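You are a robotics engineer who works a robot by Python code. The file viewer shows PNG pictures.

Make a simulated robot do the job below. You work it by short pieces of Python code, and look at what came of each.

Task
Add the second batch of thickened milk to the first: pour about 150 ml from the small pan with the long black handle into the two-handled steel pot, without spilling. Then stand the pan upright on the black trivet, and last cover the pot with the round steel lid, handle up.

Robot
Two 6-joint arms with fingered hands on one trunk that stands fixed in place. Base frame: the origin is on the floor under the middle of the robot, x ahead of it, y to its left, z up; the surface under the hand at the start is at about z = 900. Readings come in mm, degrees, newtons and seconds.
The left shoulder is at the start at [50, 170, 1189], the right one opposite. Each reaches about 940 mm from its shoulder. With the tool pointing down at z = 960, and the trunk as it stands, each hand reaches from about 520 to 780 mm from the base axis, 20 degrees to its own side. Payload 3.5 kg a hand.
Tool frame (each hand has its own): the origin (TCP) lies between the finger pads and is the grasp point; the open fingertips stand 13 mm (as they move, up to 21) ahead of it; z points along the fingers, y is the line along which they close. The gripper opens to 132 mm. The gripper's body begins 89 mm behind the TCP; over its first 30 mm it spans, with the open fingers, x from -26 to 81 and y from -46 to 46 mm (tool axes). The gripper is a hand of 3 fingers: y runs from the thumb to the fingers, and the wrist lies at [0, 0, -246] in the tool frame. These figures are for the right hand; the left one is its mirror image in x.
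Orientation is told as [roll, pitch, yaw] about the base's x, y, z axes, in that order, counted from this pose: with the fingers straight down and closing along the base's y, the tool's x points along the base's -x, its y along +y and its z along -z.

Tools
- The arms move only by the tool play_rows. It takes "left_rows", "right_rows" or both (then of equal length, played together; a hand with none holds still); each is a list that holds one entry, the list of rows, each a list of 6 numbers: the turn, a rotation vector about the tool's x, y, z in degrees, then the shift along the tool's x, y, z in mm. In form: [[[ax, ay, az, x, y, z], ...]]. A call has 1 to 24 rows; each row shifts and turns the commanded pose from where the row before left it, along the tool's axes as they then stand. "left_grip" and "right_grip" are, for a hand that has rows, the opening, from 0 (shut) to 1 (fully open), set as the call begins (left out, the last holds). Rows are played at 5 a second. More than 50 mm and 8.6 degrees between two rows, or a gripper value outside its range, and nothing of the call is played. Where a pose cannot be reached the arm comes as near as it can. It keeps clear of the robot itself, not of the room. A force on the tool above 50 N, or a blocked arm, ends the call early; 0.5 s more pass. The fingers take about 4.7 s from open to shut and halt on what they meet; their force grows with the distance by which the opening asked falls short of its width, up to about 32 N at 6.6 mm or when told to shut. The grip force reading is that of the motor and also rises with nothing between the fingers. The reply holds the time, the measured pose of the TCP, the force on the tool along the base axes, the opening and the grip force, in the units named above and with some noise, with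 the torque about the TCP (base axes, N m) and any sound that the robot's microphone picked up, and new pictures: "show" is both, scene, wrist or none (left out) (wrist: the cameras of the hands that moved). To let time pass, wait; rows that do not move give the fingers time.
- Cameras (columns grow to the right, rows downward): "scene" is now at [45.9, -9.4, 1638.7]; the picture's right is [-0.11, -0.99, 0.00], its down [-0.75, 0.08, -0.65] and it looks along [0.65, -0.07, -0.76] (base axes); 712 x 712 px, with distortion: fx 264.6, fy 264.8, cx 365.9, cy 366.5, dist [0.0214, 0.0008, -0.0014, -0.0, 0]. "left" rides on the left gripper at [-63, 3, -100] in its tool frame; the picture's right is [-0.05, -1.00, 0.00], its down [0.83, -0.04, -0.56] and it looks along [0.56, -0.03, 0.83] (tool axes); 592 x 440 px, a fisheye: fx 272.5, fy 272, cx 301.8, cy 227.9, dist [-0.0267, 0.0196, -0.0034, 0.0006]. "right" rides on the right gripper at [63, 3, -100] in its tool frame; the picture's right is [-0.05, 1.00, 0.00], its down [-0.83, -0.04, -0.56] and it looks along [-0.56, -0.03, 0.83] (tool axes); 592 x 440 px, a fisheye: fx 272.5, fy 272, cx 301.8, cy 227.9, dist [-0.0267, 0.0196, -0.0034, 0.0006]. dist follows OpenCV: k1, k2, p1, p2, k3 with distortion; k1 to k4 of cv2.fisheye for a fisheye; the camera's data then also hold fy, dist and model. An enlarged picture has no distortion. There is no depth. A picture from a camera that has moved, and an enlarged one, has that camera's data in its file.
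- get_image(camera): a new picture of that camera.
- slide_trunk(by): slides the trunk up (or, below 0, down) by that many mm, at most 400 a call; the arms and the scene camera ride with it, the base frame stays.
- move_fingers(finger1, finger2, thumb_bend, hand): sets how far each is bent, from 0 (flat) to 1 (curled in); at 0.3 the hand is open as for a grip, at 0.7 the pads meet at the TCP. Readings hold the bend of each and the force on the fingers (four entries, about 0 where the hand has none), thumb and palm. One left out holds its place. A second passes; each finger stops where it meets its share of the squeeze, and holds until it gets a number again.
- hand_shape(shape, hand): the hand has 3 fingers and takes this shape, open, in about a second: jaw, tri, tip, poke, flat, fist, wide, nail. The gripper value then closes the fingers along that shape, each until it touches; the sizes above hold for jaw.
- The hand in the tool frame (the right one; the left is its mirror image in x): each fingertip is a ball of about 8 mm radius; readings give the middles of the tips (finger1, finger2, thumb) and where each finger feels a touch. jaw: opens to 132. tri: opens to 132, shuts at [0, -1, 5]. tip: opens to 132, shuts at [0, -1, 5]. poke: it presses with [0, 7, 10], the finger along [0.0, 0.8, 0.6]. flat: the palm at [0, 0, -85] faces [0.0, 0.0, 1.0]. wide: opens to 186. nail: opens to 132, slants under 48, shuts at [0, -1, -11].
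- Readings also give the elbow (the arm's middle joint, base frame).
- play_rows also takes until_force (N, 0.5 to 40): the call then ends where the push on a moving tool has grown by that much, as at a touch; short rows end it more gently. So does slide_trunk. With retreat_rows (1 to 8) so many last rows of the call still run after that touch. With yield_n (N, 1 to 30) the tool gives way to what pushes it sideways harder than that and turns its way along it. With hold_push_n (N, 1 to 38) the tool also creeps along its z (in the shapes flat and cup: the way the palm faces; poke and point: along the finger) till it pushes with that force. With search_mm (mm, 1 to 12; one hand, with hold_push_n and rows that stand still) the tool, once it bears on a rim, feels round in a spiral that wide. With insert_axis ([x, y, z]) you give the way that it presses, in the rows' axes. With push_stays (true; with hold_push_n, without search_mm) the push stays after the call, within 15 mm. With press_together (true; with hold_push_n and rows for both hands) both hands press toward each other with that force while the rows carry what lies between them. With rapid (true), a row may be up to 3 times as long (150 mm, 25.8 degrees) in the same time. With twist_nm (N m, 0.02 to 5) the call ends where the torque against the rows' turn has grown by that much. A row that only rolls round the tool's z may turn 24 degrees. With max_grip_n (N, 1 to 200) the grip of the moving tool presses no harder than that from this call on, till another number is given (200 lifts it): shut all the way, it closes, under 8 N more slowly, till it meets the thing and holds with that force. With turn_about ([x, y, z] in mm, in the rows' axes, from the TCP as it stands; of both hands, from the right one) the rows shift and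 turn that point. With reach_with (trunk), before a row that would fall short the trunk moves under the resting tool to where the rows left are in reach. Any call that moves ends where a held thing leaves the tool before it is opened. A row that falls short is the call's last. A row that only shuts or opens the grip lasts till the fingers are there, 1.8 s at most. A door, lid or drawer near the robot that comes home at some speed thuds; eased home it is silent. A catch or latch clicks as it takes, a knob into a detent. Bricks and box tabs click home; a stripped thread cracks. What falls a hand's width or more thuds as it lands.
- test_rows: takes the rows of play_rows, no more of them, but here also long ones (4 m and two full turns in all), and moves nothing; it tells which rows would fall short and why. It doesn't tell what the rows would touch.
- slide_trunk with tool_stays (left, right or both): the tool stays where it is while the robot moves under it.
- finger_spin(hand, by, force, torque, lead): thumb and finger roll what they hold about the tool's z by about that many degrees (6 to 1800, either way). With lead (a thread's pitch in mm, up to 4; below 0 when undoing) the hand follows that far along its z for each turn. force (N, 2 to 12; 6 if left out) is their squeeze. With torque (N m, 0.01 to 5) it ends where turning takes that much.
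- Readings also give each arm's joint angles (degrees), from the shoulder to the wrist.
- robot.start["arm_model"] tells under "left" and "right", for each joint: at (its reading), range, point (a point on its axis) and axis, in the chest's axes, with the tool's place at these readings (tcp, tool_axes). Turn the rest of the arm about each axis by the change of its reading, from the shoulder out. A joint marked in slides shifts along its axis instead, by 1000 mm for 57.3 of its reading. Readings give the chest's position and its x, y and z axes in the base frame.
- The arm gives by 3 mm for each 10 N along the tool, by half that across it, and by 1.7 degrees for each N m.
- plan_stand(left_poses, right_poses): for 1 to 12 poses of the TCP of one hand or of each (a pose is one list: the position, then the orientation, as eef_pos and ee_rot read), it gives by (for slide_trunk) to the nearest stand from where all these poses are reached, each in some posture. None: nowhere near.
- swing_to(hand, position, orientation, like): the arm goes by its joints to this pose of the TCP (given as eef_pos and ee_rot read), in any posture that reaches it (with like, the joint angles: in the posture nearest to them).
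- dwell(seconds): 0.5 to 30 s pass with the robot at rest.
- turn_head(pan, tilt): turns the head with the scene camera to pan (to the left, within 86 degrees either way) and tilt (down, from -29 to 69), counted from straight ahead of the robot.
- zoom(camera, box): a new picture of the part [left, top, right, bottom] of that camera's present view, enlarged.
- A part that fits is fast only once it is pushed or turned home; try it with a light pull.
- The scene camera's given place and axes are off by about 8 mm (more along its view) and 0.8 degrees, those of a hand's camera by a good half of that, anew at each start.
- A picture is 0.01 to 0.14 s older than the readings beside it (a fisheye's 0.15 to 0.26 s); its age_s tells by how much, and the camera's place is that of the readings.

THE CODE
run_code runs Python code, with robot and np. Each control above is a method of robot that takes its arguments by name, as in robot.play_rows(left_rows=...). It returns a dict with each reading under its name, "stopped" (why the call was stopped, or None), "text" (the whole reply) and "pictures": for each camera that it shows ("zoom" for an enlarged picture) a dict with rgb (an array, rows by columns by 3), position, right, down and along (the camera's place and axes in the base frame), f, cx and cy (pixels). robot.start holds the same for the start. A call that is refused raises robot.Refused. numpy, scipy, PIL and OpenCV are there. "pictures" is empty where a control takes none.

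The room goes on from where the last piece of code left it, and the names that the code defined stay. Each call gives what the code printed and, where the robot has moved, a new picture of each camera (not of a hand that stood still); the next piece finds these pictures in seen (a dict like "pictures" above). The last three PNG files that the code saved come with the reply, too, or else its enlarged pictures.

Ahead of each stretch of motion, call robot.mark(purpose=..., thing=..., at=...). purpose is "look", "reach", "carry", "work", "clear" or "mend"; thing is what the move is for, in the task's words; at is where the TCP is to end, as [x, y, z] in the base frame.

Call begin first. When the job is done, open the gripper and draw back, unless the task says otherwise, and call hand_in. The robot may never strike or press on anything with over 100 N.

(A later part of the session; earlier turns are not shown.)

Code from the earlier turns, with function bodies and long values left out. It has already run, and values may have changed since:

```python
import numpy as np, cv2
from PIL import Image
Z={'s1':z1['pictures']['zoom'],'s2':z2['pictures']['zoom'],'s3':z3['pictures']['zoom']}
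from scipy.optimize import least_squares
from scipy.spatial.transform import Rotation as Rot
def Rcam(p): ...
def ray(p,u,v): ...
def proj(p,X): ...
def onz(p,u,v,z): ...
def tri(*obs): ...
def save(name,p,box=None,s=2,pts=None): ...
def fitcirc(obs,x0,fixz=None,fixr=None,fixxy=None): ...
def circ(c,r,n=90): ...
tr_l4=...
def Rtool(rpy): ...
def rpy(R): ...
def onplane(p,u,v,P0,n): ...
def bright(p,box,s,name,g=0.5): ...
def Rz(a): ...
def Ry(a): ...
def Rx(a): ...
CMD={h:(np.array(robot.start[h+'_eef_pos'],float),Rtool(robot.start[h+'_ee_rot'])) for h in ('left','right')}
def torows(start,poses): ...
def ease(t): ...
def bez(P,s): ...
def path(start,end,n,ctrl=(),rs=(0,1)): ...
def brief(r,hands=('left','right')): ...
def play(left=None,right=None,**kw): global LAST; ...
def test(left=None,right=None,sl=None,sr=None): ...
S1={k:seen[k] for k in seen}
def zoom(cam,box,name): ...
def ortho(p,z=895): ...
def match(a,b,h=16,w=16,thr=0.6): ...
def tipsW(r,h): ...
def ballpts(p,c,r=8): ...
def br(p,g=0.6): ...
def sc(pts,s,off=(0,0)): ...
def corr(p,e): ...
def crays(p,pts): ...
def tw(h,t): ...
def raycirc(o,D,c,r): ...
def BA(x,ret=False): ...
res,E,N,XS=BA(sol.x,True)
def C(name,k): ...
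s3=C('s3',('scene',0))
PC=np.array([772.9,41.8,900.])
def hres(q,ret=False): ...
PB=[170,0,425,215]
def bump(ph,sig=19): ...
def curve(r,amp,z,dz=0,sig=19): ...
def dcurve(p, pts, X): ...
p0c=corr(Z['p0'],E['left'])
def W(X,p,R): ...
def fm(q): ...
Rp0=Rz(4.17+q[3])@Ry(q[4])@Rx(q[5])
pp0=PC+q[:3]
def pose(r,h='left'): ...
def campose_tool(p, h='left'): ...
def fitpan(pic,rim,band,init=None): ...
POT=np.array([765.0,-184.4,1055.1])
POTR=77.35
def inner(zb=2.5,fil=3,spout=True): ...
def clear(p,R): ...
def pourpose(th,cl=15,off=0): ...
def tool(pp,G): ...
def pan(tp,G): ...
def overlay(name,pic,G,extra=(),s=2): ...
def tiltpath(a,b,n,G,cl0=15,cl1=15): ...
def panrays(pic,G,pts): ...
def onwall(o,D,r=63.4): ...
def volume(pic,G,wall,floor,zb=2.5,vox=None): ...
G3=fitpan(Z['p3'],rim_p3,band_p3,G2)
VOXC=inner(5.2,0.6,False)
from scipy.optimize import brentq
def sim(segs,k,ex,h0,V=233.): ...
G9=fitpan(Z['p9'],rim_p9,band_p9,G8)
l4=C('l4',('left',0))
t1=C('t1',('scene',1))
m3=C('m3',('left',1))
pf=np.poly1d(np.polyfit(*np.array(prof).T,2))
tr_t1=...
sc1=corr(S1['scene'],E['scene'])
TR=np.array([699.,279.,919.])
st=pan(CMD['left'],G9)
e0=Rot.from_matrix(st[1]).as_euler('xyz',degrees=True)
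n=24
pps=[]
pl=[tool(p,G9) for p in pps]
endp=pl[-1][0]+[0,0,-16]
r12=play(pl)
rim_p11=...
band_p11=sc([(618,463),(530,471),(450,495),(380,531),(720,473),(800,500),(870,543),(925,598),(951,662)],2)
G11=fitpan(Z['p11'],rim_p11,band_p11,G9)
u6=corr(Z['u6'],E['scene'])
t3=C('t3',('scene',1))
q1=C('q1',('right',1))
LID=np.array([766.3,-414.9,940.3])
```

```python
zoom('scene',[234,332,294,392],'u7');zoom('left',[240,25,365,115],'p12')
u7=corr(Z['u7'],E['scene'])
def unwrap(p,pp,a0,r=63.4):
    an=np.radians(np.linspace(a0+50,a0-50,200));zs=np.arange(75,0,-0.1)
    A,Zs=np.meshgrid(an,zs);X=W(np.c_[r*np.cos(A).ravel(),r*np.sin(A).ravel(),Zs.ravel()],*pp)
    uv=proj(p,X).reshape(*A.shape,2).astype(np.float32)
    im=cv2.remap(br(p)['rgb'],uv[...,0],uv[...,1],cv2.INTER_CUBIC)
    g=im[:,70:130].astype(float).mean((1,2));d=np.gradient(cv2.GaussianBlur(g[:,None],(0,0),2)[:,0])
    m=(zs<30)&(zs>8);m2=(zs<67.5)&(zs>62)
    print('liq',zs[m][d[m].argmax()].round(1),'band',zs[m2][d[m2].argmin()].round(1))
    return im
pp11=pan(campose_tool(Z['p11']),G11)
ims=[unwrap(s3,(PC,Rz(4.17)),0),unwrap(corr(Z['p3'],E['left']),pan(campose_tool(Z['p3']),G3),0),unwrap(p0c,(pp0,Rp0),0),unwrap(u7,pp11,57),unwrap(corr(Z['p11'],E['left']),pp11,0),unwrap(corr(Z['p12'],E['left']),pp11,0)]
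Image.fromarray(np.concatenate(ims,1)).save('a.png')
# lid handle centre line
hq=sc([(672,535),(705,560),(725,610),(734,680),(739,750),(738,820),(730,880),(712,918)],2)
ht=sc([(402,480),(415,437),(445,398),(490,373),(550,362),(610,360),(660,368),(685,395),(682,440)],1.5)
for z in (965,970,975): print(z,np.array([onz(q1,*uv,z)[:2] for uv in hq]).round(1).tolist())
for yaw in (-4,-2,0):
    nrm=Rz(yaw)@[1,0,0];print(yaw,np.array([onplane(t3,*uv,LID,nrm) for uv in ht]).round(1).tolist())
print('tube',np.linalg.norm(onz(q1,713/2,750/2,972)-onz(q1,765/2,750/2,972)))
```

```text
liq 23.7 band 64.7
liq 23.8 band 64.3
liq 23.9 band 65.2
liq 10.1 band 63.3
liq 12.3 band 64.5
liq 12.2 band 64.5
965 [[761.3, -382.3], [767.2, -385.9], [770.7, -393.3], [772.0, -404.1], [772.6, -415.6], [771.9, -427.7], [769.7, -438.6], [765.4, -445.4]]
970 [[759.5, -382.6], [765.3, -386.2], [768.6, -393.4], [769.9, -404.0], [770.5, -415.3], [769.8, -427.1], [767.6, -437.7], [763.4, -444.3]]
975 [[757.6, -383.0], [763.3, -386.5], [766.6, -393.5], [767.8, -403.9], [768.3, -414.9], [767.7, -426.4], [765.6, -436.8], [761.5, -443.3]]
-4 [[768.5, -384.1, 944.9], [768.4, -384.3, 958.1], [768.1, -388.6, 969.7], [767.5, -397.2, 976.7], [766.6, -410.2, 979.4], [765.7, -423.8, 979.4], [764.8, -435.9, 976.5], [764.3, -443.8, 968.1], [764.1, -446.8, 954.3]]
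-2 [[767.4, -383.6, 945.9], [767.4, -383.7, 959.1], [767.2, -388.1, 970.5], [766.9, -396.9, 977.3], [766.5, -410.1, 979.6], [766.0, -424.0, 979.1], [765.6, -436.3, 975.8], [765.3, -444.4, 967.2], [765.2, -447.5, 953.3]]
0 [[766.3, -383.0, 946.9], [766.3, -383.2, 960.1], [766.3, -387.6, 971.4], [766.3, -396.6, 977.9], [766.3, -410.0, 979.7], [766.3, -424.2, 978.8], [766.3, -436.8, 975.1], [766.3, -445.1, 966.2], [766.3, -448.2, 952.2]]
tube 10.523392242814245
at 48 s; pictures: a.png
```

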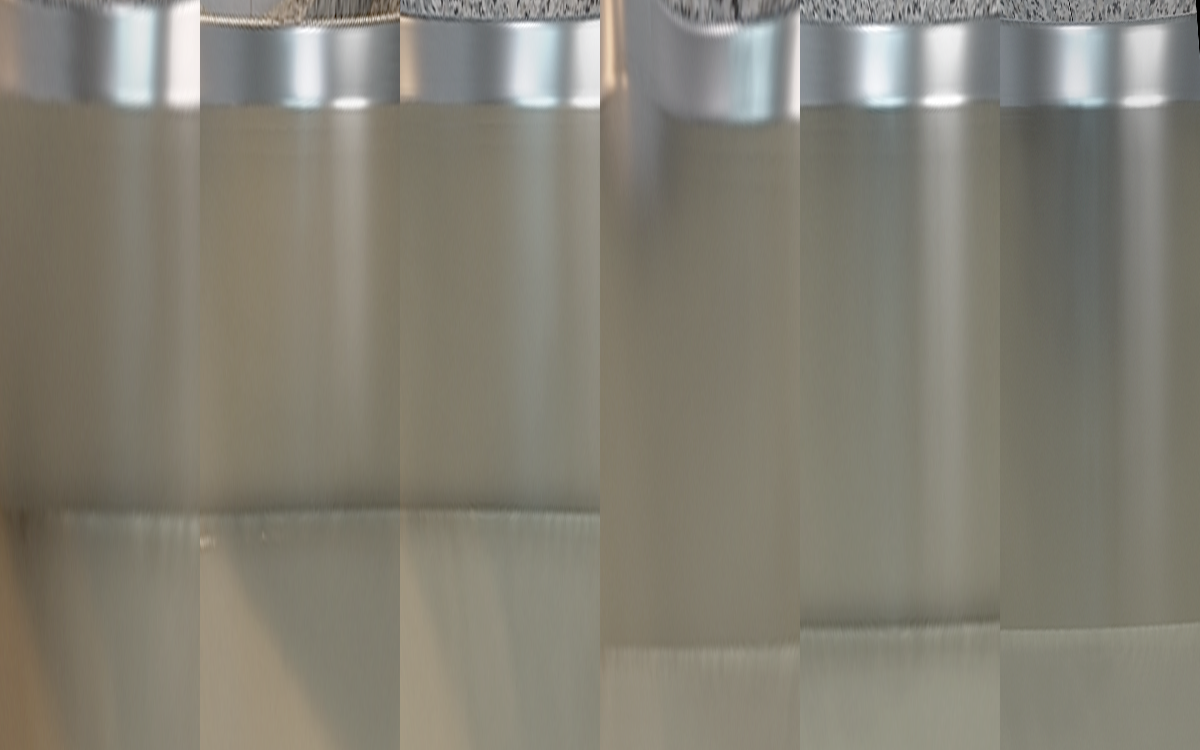

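```python
p_,R_=CMD['left']
back=p_+Rz(-32.6)@[-35,0,0]+[0,0,105]
Rl=Ry(-22)@Rtool([0,0,-90])
BAR=np.array([766.3,-415.0,979.2])
pgl=BAR-Rl@[0,-0.6,2.8]
plb=path(CMD['left'],(back,R_),11,ctrl=[p_+[0,0,55]])
prb=path(CMD['right'],(pgl,Rl),11,ctrl=[pgl+[-12,0,55]])
test(plb,prb)
robot.mark(purpose='clear',thing='small pan on the black trivet',at=back.round(0).tolist())
r14=play([CMD['left']]*6,left_grip=0.42);brief(r14,['left'])
if r14['left_grip_width']>42:
    robot.mark(purpose='reach',thing='handle of the round steel lid',at=pgl.round(0).tolist())
    r15=play(plb,prb,right_grip=0.27,show='both');brief(r15)
    zoom('right',[190,110,430,320],'q3');zoom('scene',[205,315,305,415],'u8')
    q3=corr(Z['q3'],E['right'])
    save('a.png',q3,None,1.5,[circ(LID,81.7),np.array([BAR+[0,d,0] for d in range(-12,13,2)])]);save('b.png',Z['u8'],None,1)
```

```text
left_rows max turn 0.0 max shift 15.1
right_rows max turn 0.0 max shift 17.4
every row is in reach
left fingertips at the last pose, as now bent (base frame): [[594.0, 357.0, 1096.0], [586.0, 367.0, 1075.0], [574.0, 339.0, 1085.0]]
right fingertips at the last pose, as now bent (base frame): [[796.0, -403.0, 990.0], [796.0, -427.0, 990.0], [737.0, -415.0, 968.0]]
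t 50.6 stopped None
left {'eef_pos': [606.9, 332.9, 982.2], 'ee_rot': [4.7, -58.4, -35.4], 'contact_force': [-1.0, 0.4, 1.6], 'mean force': [-0.18, 0.11, 1.15], 'wrist_torque': [0.05, 0.13, 0.0], 'grip_width': 55.6, 'grip_force': 0.0, 'shape': 'jaw', 'bend': [0.53, 0.53, 0.53], 'finger forces': [0.0, 0.1, 0.1, 0.1, 0.0, 1.9], 'fingertips': [[-11.7, 35.4, 4.9], [12.0, 35.5, 5.4], [-0.1, -36.8, 4.5]], 'joint angles': [35.7, 80.4, 0.0, 2.7, 59.6, -64.2, 1.6], 'elbow': [344.1, 381.6, 1127.3]}
  | left joints allow a turn about the tool's z of: [170.0, -170.0]
  | trunk travel left (down, up): [-675.0, 35.0]
  | chest position: [0.6, 0.3, 1189.0]
t 53.7 stopped None
left {'eef_pos': [579.1, 350.9, 1087.5], 'ee_rot': [4.7, -58.6, -35.4], 'contact_force': [0.3, -0.3, 0.0], 'wrist_torque': [-0.02, -0.01, -0.02], 'grip_width': 55.6, 'grip_force': 0.2, 'shape': 'jaw', 'bend': [0.53, 0.53, 0.53], 'finger forces': [0.0, 0.0, 0.1, 0.0, 0.0, 0.0], 'fingertips': [[-11.7, 35.4, 4.9], [12.0, 35.5, 5.4], [-0.1, -36.8, 4.5]], 'joint angles': [39.7, 93.4, 0.0, 1.7, 56.3, -74.5, 11.0], 'elbow': [318.7, 391.8, 1205.2]}
right {'eef_pos': [766.4, -414.9, 983.2], 'ee_rot': [22.1, 0.0, -89.8], 'contact_force': [-0.1, 0.4, -0.3], 'wrist_torque': [-0.01, 0.02, 0.0], 'grip_width': 36.1, 'grip_force': 0.0, 'shape': 'jaw', 'bend': [0.59, 0.59, 0.59], 'finger forces': [0.0, 0.0, 0.0, 0.0, 0.0, 0.0], 'fingertips': [[12.3, 25.9, 5.3], [-11.9, 26.2, 5.4], [0.3, -26.2, 3.4]], 'joint angles': [21.6, 92.0, 0.0, 14.3, 8.6, -71.6, -23.0], 'elbow': [577.8, -379.8, 1207.0]}
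  | left joints allow a turn about the tool's z of: [180.0, -160.0]
  | right joints allow a turn about the tool's z of: [190.0, -150.0]
  | trunk travel left (down, up): [-675.0, 35.0]
  | chest position: [0.8, 0.4, 1189.0]
at 54 s; pictures: scene, right, left, a.png, b.png
```

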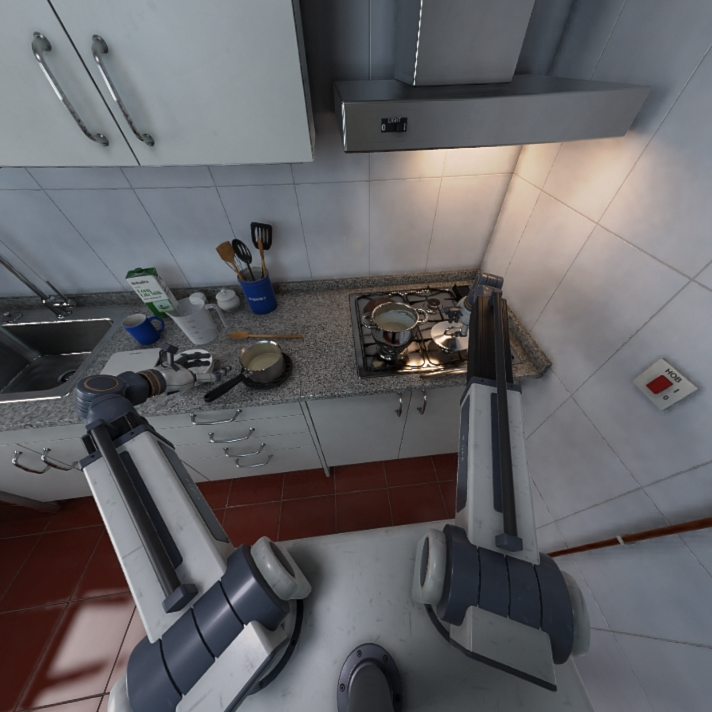

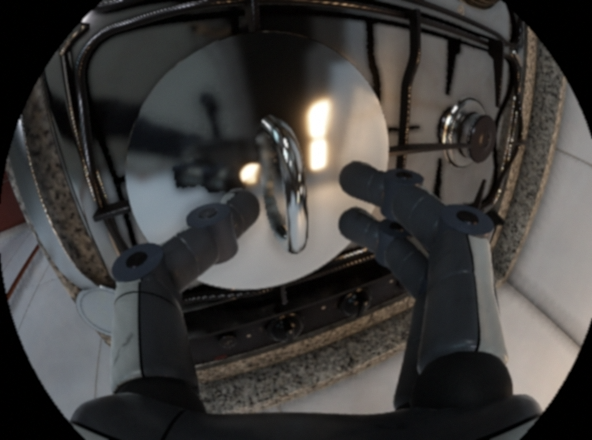

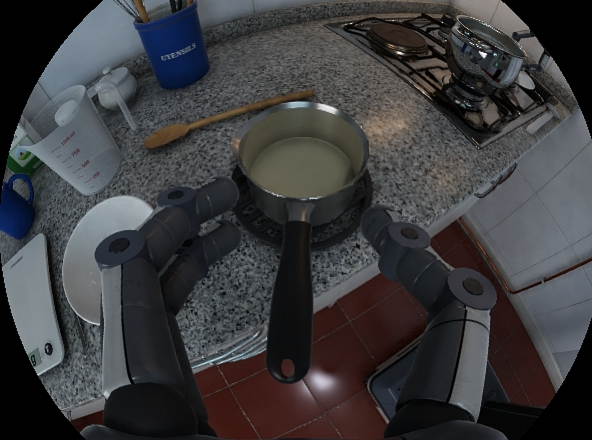

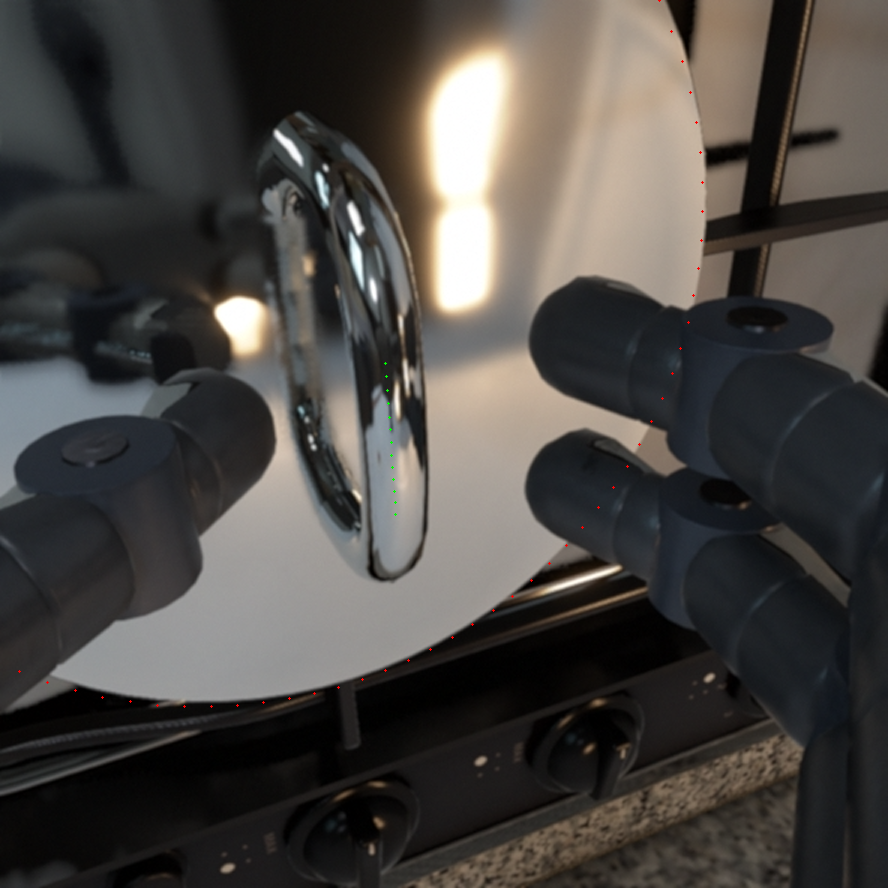

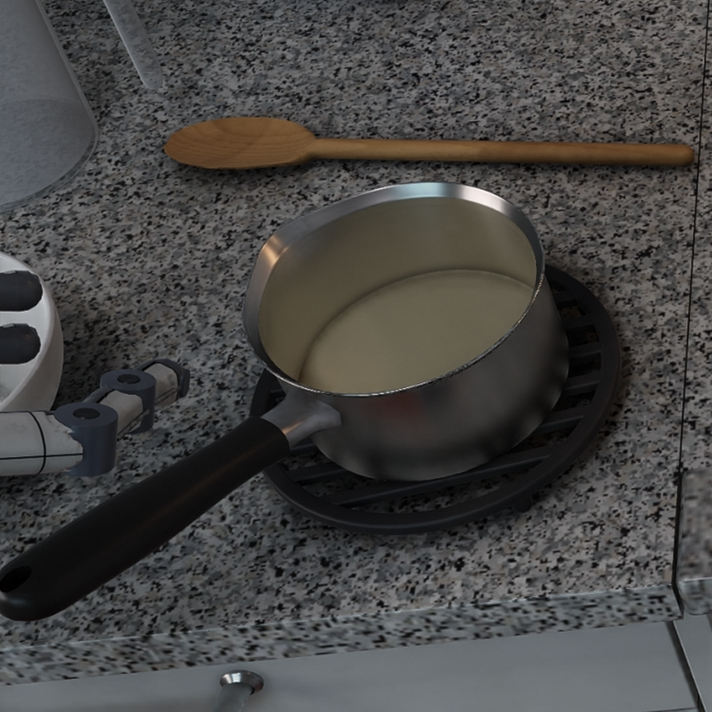

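```python
LB=[115,20,400,300]
zoom('right',LB,'q4')
p_,R_=CMD['right'];p_=p_+[-0.6,0,-1.2]
r16=play(right=[(p_,R_)]*7,right_grip=0.0,max_grip_n=20,show='wrist');brief(r16,['right'])
zoom('right',LB,'q5')
save('a.png',br(corr(Z['q5'],E['right'])),None,2,[circ(LID,81.7)])
```

```text
t 55.6 stopped None
right {'eef_pos': [765.6, -413.7, 981.0], 'ee_rot': [22.1, 0.0, -89.8], 'contact_force': [-0.8, 0.5, 0.4], 'mean force': [0.16, -0.11, -0.06], 'wrist_torque': [0.01, -0.01, -0.03], 'grip_width': 7.6, 'grip_force': 20.0, 'shape': 'jaw', 'bend': [0.68, 0.68, 0.69], 'finger forces': [7.6, 7.8, 0.1, 0.0, 16.0, 0.0], 'fingertips': [[12.2, 10.9, 4.0], [-12.4, 11.8, 4.2], [-0.7, -9.8, 3.9]], 'touch': [[11.1, 6.6, 3.3], [-11.2, 6.0, 3.3], [0.0, -1.9, 2.1]], 'joint angles': [21.6, 91.8, 0.0, 14.3, 8.6, -71.4, -23.0], 'elbow': [577.4, -379.9, 1211.0]}
  | right joints allow a turn about the tool's z of: [190.0, -150.0]
  | trunk travel left (down, up): [-675.0, 35.0]
  | chest position: [1.0, 0.3, 1189.0]
at 56 s; pictures: scene, right, a.png
```

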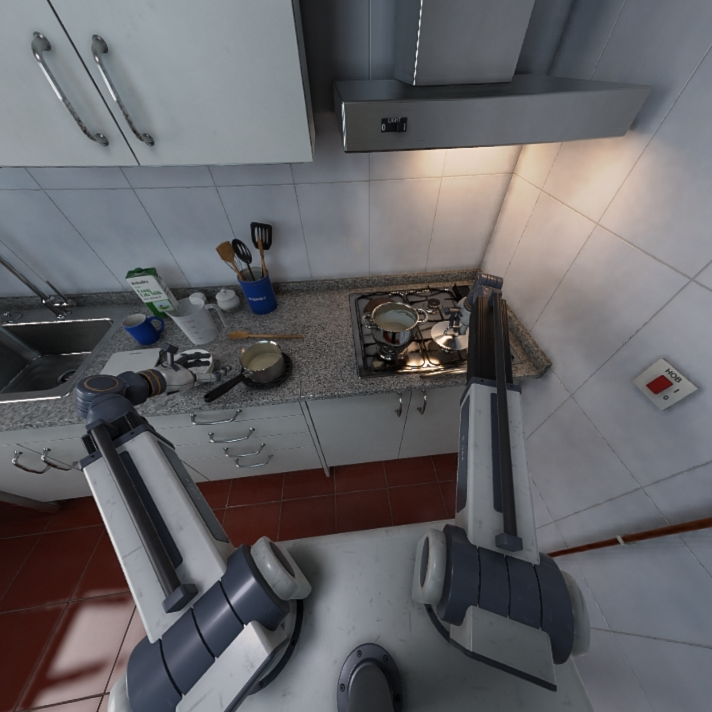

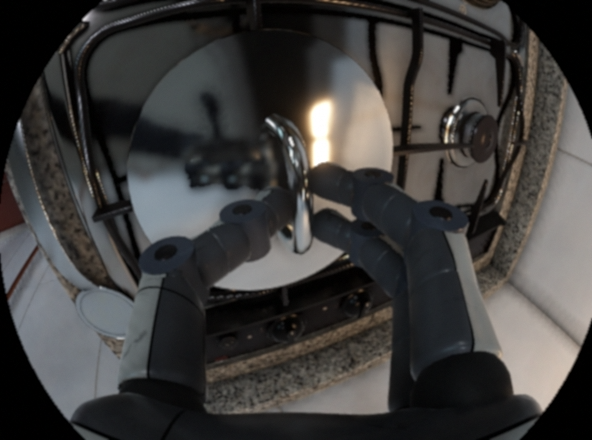

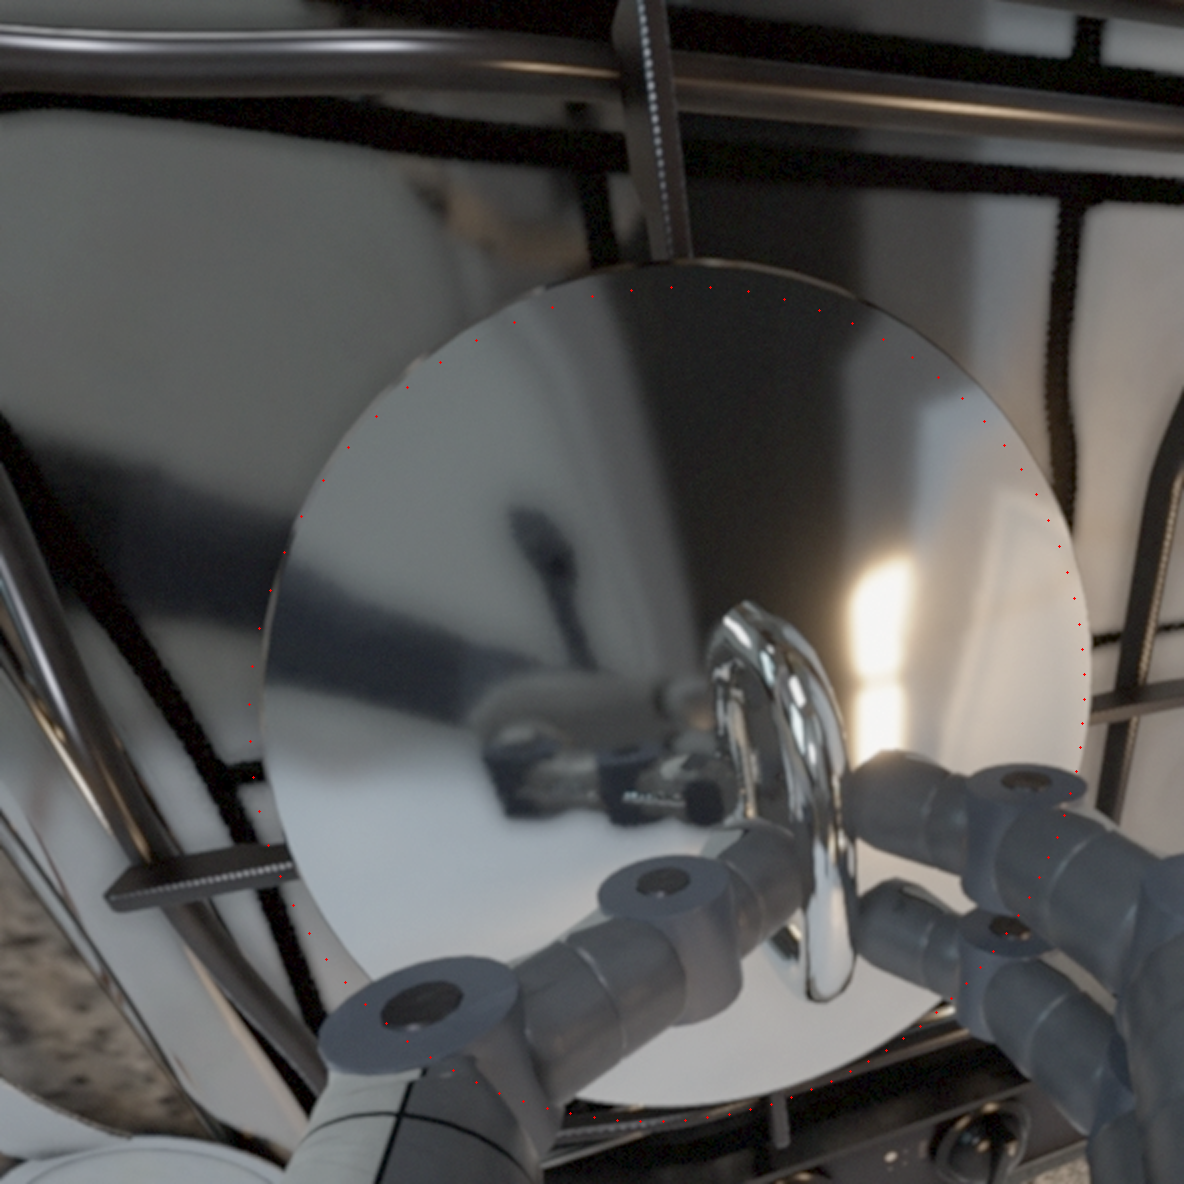

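```python
p_,R_=CMD['right']
L0=LID+[1,1.5,0];off=p_-L0
Lend=np.array([POT[0],POT[1],1082.])
pr=path(CMD['right'],(Lend+off,R_),20,ctrl=[np.array([755,-418,1060])+off,np.array([735,-425,1125])+off,np.array([760,-215,1115])+off])
def lidclear(c):
    X=np.r_[circ(c,82),circ(c-[0,0,10],76),circ(c-[0,0,10],50),circ(c-[0,0,10],25)];d=X-POT;rr=np.hypot(d[:,0],d[:,1])
    dd=np.c_[np.maximum(abs(d[:,0])-48,0),np.maximum(abs(abs(d[:,1])-100)-20,0),np.maximum(d[:,2]+2,0)]
    return round(min((np.hypot(rr-POTR,np.maximum(d[:,2],0))-2.2).min(),np.linalg.norm(dd,axis=1).min()))
cl=[lidclear(p-off) for p,R in pr];print(cl)
tx=robot.test_rows(right_rows=[torows(CMD['right'],pr)])['text'];print(tx)
if min(cl)>=13 and tx.startswith('every row'):
    robot.mark(purpose='carry',thing='round steel lid onto the two-handled steel pot',at=(Lend+off-[0,0,24]).round(0).tolist())
    r17=play(right=pr,show='both');brief(r17,['right'])
    zoom('right',LB,'q6');zoom('scene',[355,280,435,360],'u9');zoom('left',[430,0,540,110],'w1')
    save('a.png',br(corr(Z['q6'],E['right'])),None,2,[circ(Lend,81.7),circ(POT,POTR)])
    save('b.png',br(corr(Z['u9'],E['scene'])),None,1.5,[circ(Lend,81.7),circ(POT,POTR)])
    save('c.png',br(corr(Z['w1'],E['left'])),None,2,[circ(Lend,81.7),circ(POT,POTR)])
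```

```text
[27, 28, 28, 28, 27, 24, 18, 13, 18, 29, 32, 36, 37, 35, 31, 27, 22, 18, 16, 15]
every row is in reach
right fingertips at the last pose, as now bent (base frame): [[773.0, -175.0, 1125.0], [774.0, -199.0, 1125.0], [754.0, -187.0, 1118.0]]
t 60.1 stopped None
right {'eef_pos': [761.2, -186.9, 1124.3], 'ee_rot': [22.1, 0.0, -89.8], 'contact_force': [0.2, 0.8, -1.5], 'wrist_torque': [0.0, 0.02, -0.02], 'grip_width': 6.9, 'grip_force': 19.7, 'shape': 'jaw', 'bend': [0.68, 0.68, 0.69], 'finger forces': [8.2, 8.3, 0.0, 0.0, 17.3, 0.1], 'fingertips': [[12.2, 10.9, 4.0], [-12.5, 10.8, 4.3], [-0.7, -9.8, 3.9]], 'touch': [[10.8, 5.2, 3.6], [-10.6, 6.0, 3.6], [0.4, -3.4, 1.5]], 'joint angles': [1.7, 105.0, 0.0, 12.5, 0.8, -82.9, -1.8], 'elbow': [571.5, -184.8, 1325.9]}
  | right joints allow a turn about the tool's z of: [170.0, -170.0]
  | trunk travel left (down, up): [-675.0, 35.0]
  | chest position: [1.0, 0.7, 1189.0]
at 60 s; pictures: scene, right, a.png, b.png, c.png
```

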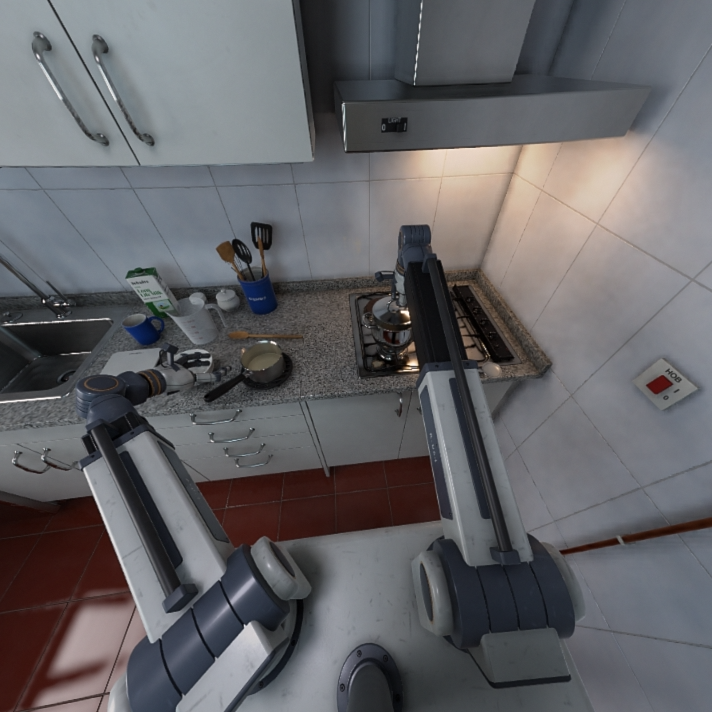

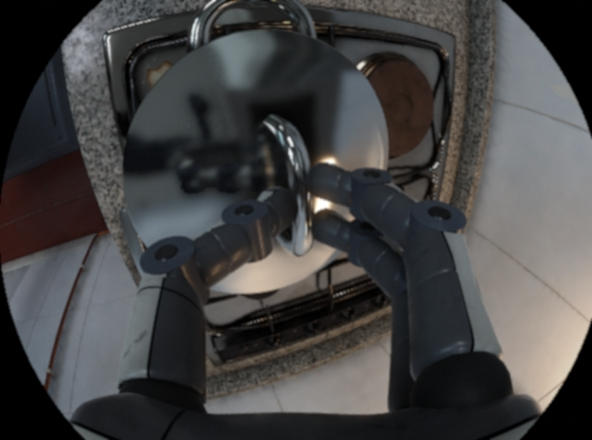

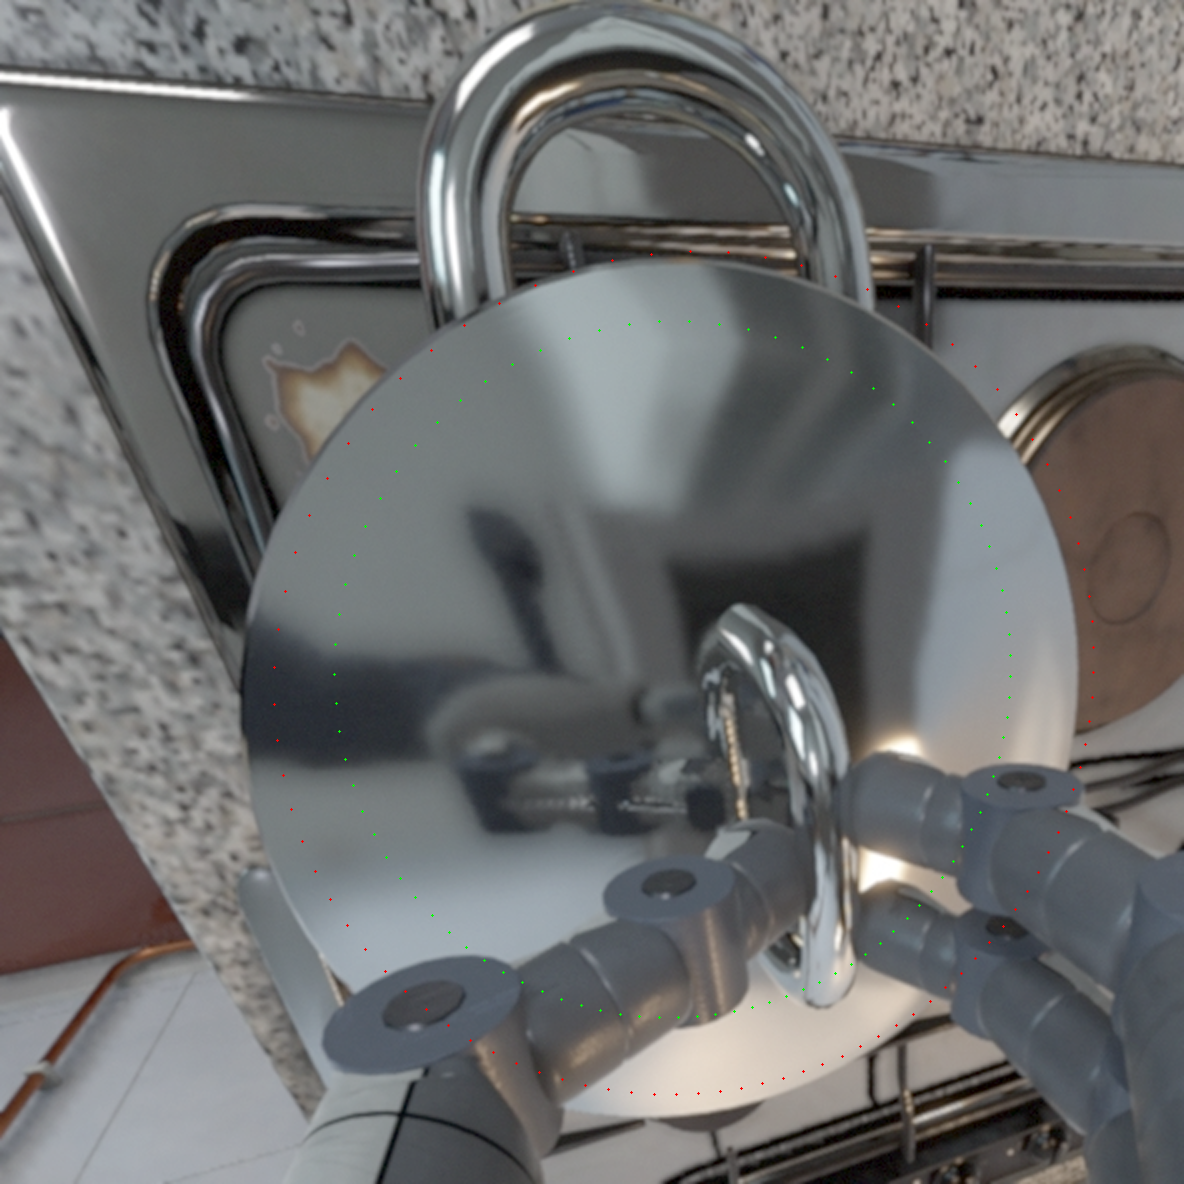

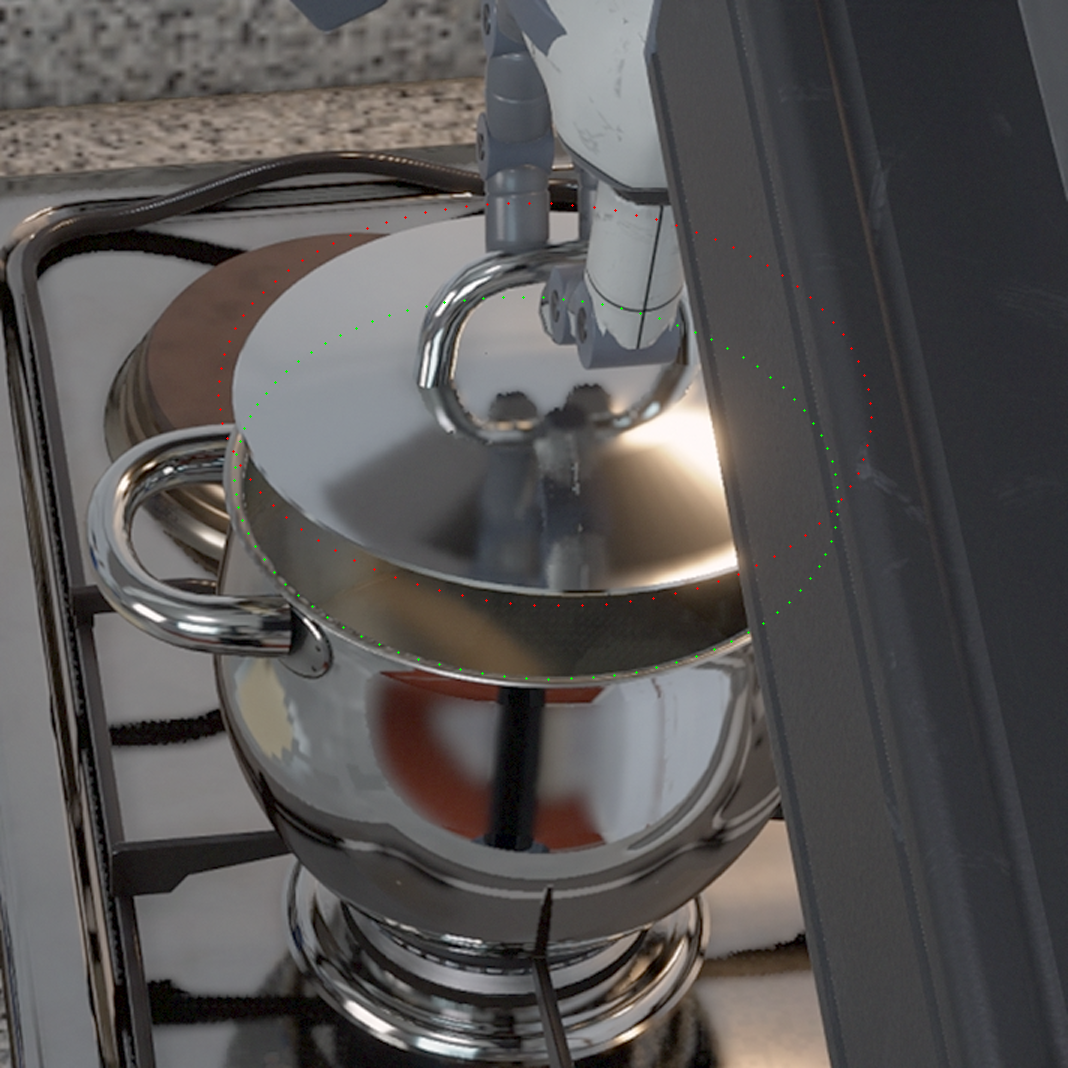

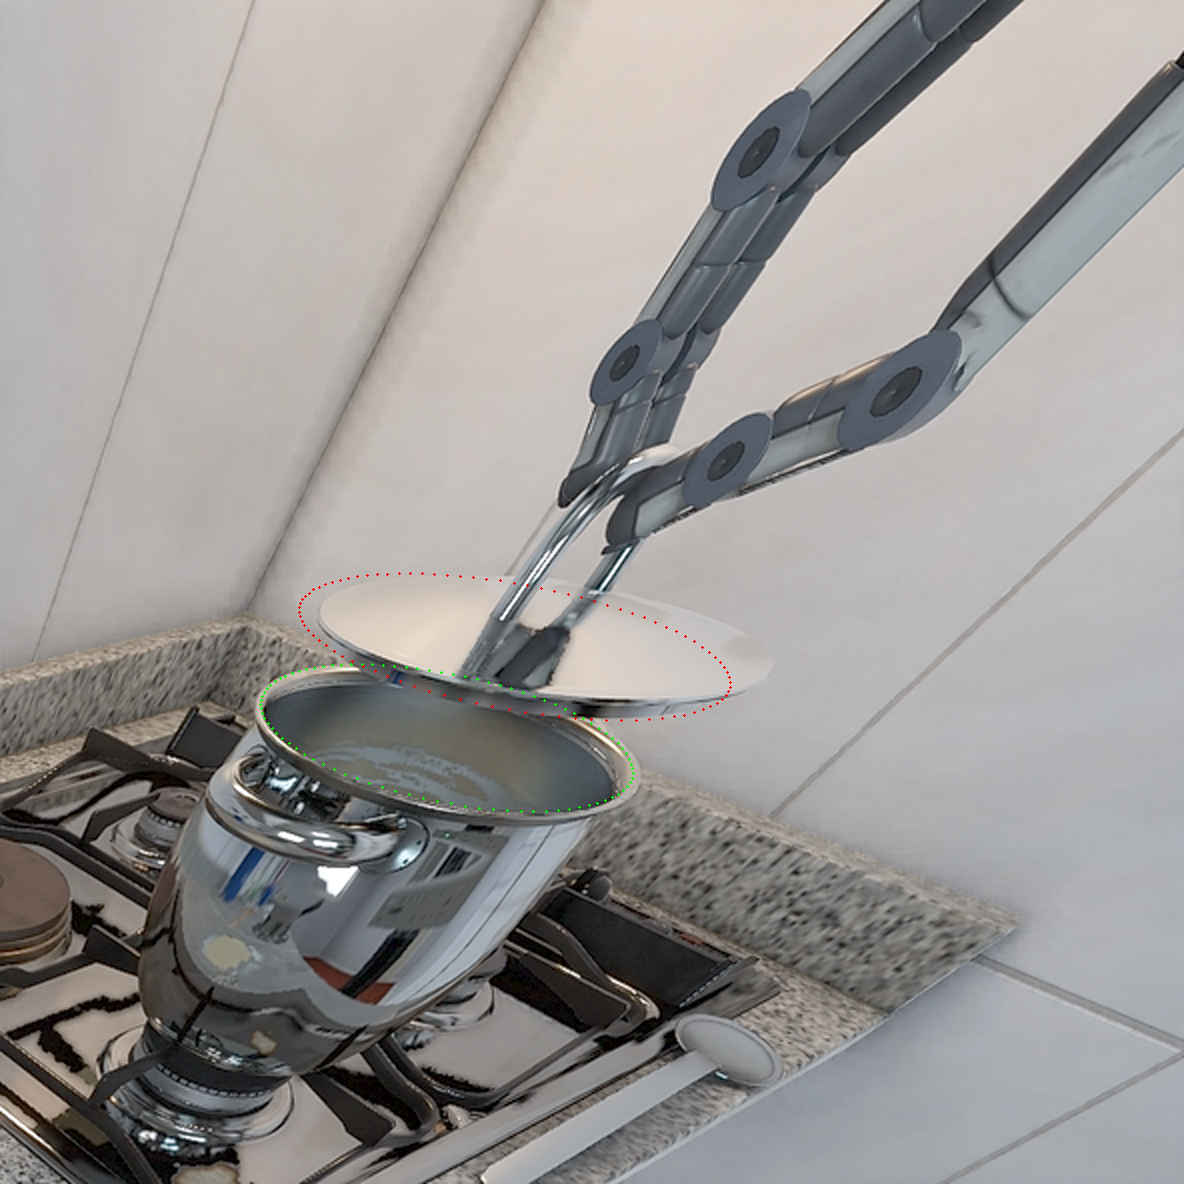

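```python
q6=corr(Z['q6'],E['right']);u9=corr(Z['u9'],E['scene']);w1=corr(Z['w1'],E['left'])
lq=sc([(670,258),(560,276),(450,326),(350,414),(275,520),(243,640),(245,760),(280,880),(325,960),(780,274),(880,314),(970,386),(1035,480),(1070,580),(1078,680),(600,1113),(680,1114),(770,1100),(860,1060)],2)
lu=sc([(470,216),(390,235),(310,272),(255,325),(232,385),(245,450),(295,513),(380,562),(480,587),(580,595),(670,588),(735,570)],1.5)
lw=sc([(318,615),(330,593),(370,580),(440,575),(620,592),(700,616),(755,642),(773,665),(755,686),(700,699),(620,701),(400,667),(345,643)],2)
pu=sc([(223,480),(230,440),(370,648),(450,675),(550,686),(650,676),(740,642)],1.5)
pw=sc([(255,712),(268,683),(310,667),(275,750),(350,790),(450,819),(530,826),(600,817),(638,785),(628,750)],2)
def fitlid(obs,c0,r=81.7):
    def f(q):
        X=W(curve(r,0,0),q[:3],Rx(q[3])@Ry(q[4]));return np.concatenate([dcurve(p,pts,X) for p,pts in obs])
    s=least_squares(f,[*c0,0,0]);print(s.x,np.sqrt(np.mean(s.fun**2)).round(2));return s.x
print('lid');ql=fitlid([(q6,lq),(u9,lu),(w1,lw)],Lend)
fitlid([(q6,lq)],Lend);ql2=fitlid([(u9,lu),(w1,lw)],Lend)
print('pot')
s=least_squares(lambda c:np.concatenate([dcurve(p,pts,curve(POTR,0,0)+c)-2.2 for p,pts in ((u9,pu),(w1,pw))]),POT);print(s.x,np.sqrt(np.mean(s.fun**2)));pot2=s.x
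print(CMD['right'][0],r17['right_eef_pos'])
zoom('left',[450,0,530,60],'w2');save('a.png',br(Z['w2']),None,2)
```

```text
lid
[ 760.57 -186.37 1085.12   -0.2     2.2 ] 0.67
[ 761.09 -185.65 1085.11   -0.91    1.63] 0.26
[ 759.6  -186.94 1085.26   -0.23    2.36] 0.48
pot
[ 765.   -184.15 1054.1 ] 1.0616919105215412
[ 762.91 -186.   1122.52] [761.2, -186.9, 1124.3]
at 60 s; pictures: a.png
```

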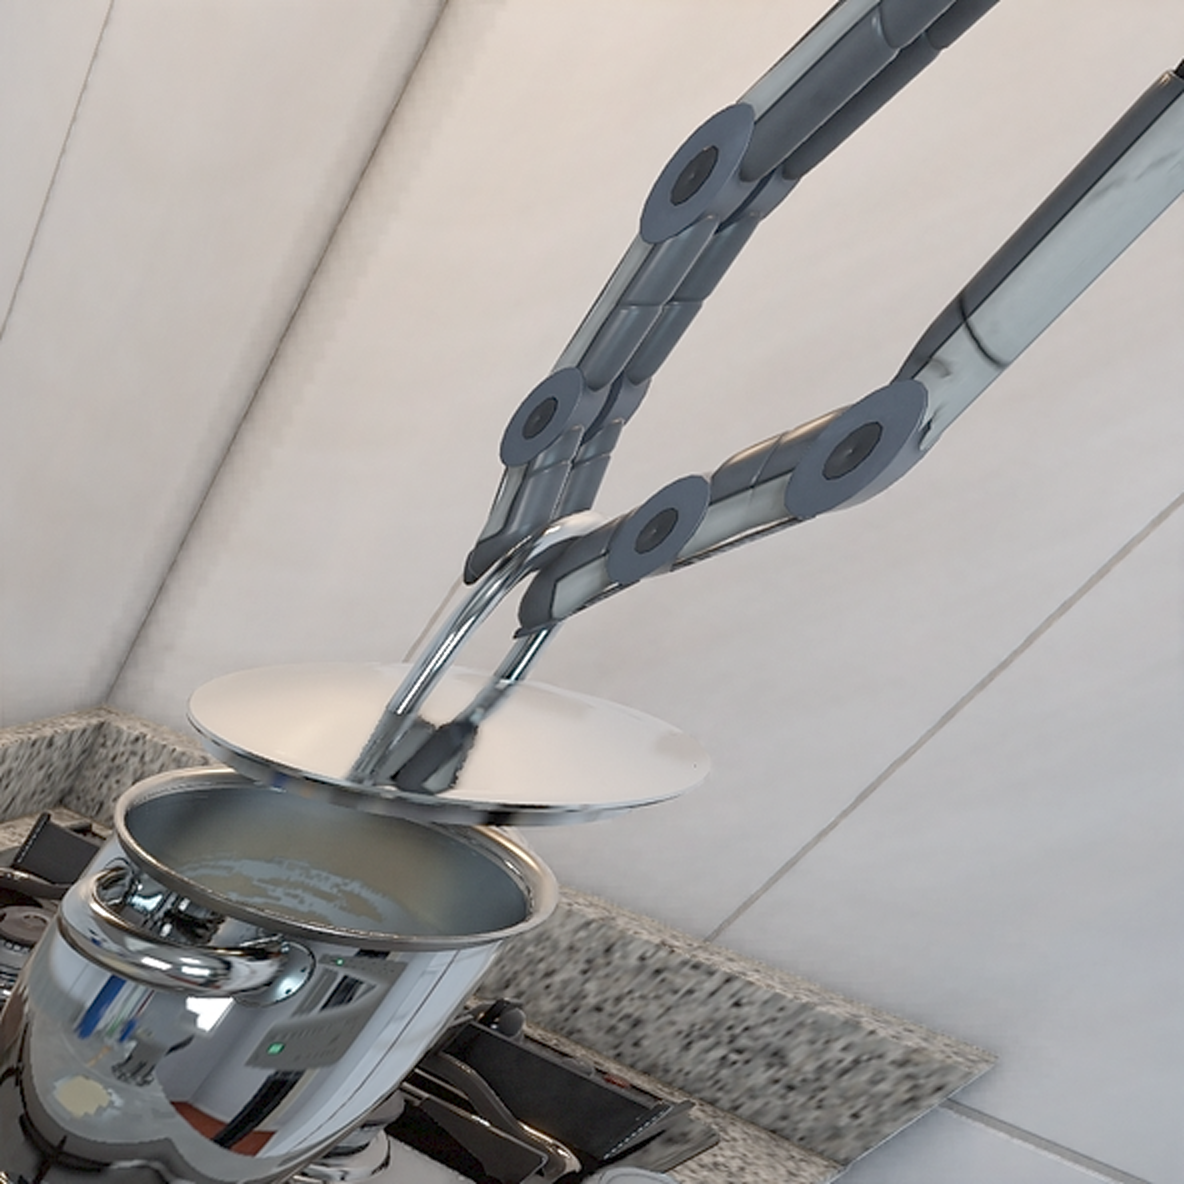

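```python
p_,R_=CMD['right'];pm=np.array(r17['right_eef_pos']);Lc=np.array([760.1,-186.6,1085.2])
dR=(Rx(-0.3)@Ry(2.1)).T
Lt=np.array([765.0,-184.25,1069.5])
pt_=Lt+dR@(pm-Lc)+0.5*(p_-pm)
r18=play(right=path(CMD['right'],(pt_,dR@R_),5),show='none');brief(r18,['right'])
Lpred=np.array(r18['right_eef_pos'])-dR@(pm-Lc);print(pt_,Lpred)
zoom('scene',[360,285,420,345],'u10');zoom('left',[445,0,535,70],'w3')
save('b.png',br(corr(Z['u10'],E['scene'])),None,1.5,[circ(Lt,81.7),circ(pot2,POTR)])
save('c.png',br(corr(Z['w3'],E['left'])),None,2,[circ(Lt,81.7),circ(pot2,POTR)])
```

```text
t 61.5 stopped None
right {'eef_pos': [763.5, -183.6, 1108.7], 'ee_rot': [24.0, 0.3, -89.7], 'contact_force': [0.6, 0.2, -1.5], 'wrist_torque': [0.04, 0.0, 0.01], 'grip_width': 6.9, 'grip_force': 19.9, 'shape': 'jaw', 'bend': [0.68, 0.68, 0.69], 'finger forces': [8.2, 8.3, 0.0, 0.0, 17.2, 0.0], 'fingertips': [[12.2, 10.9, 4.0], [-12.5, 10.8, 4.3], [-0.7, -9.8, 3.9]], 'touch': [[11.0, 6.0, 2.7], [-10.9, 6.1, 3.2], [0.0, -2.5, 1.2]], 'joint angles': [1.5, 103.4, 0.0, 12.0, 1.0, -79.4, -1.6], 'elbow': [560.3, -184.9, 1312.6]}
  | right joints allow a turn about the tool's z of: [170.0, -170.0]
  | trunk travel left (down, up): [-675.0, 35.0]
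  | chest position: [1.0, 0.7, 1189.0]
[ 765.52 -184.3  1107.72] [ 763.83 -183.1  1069.59]
at 61 s; pictures: scene, right, b.png, c.png
```

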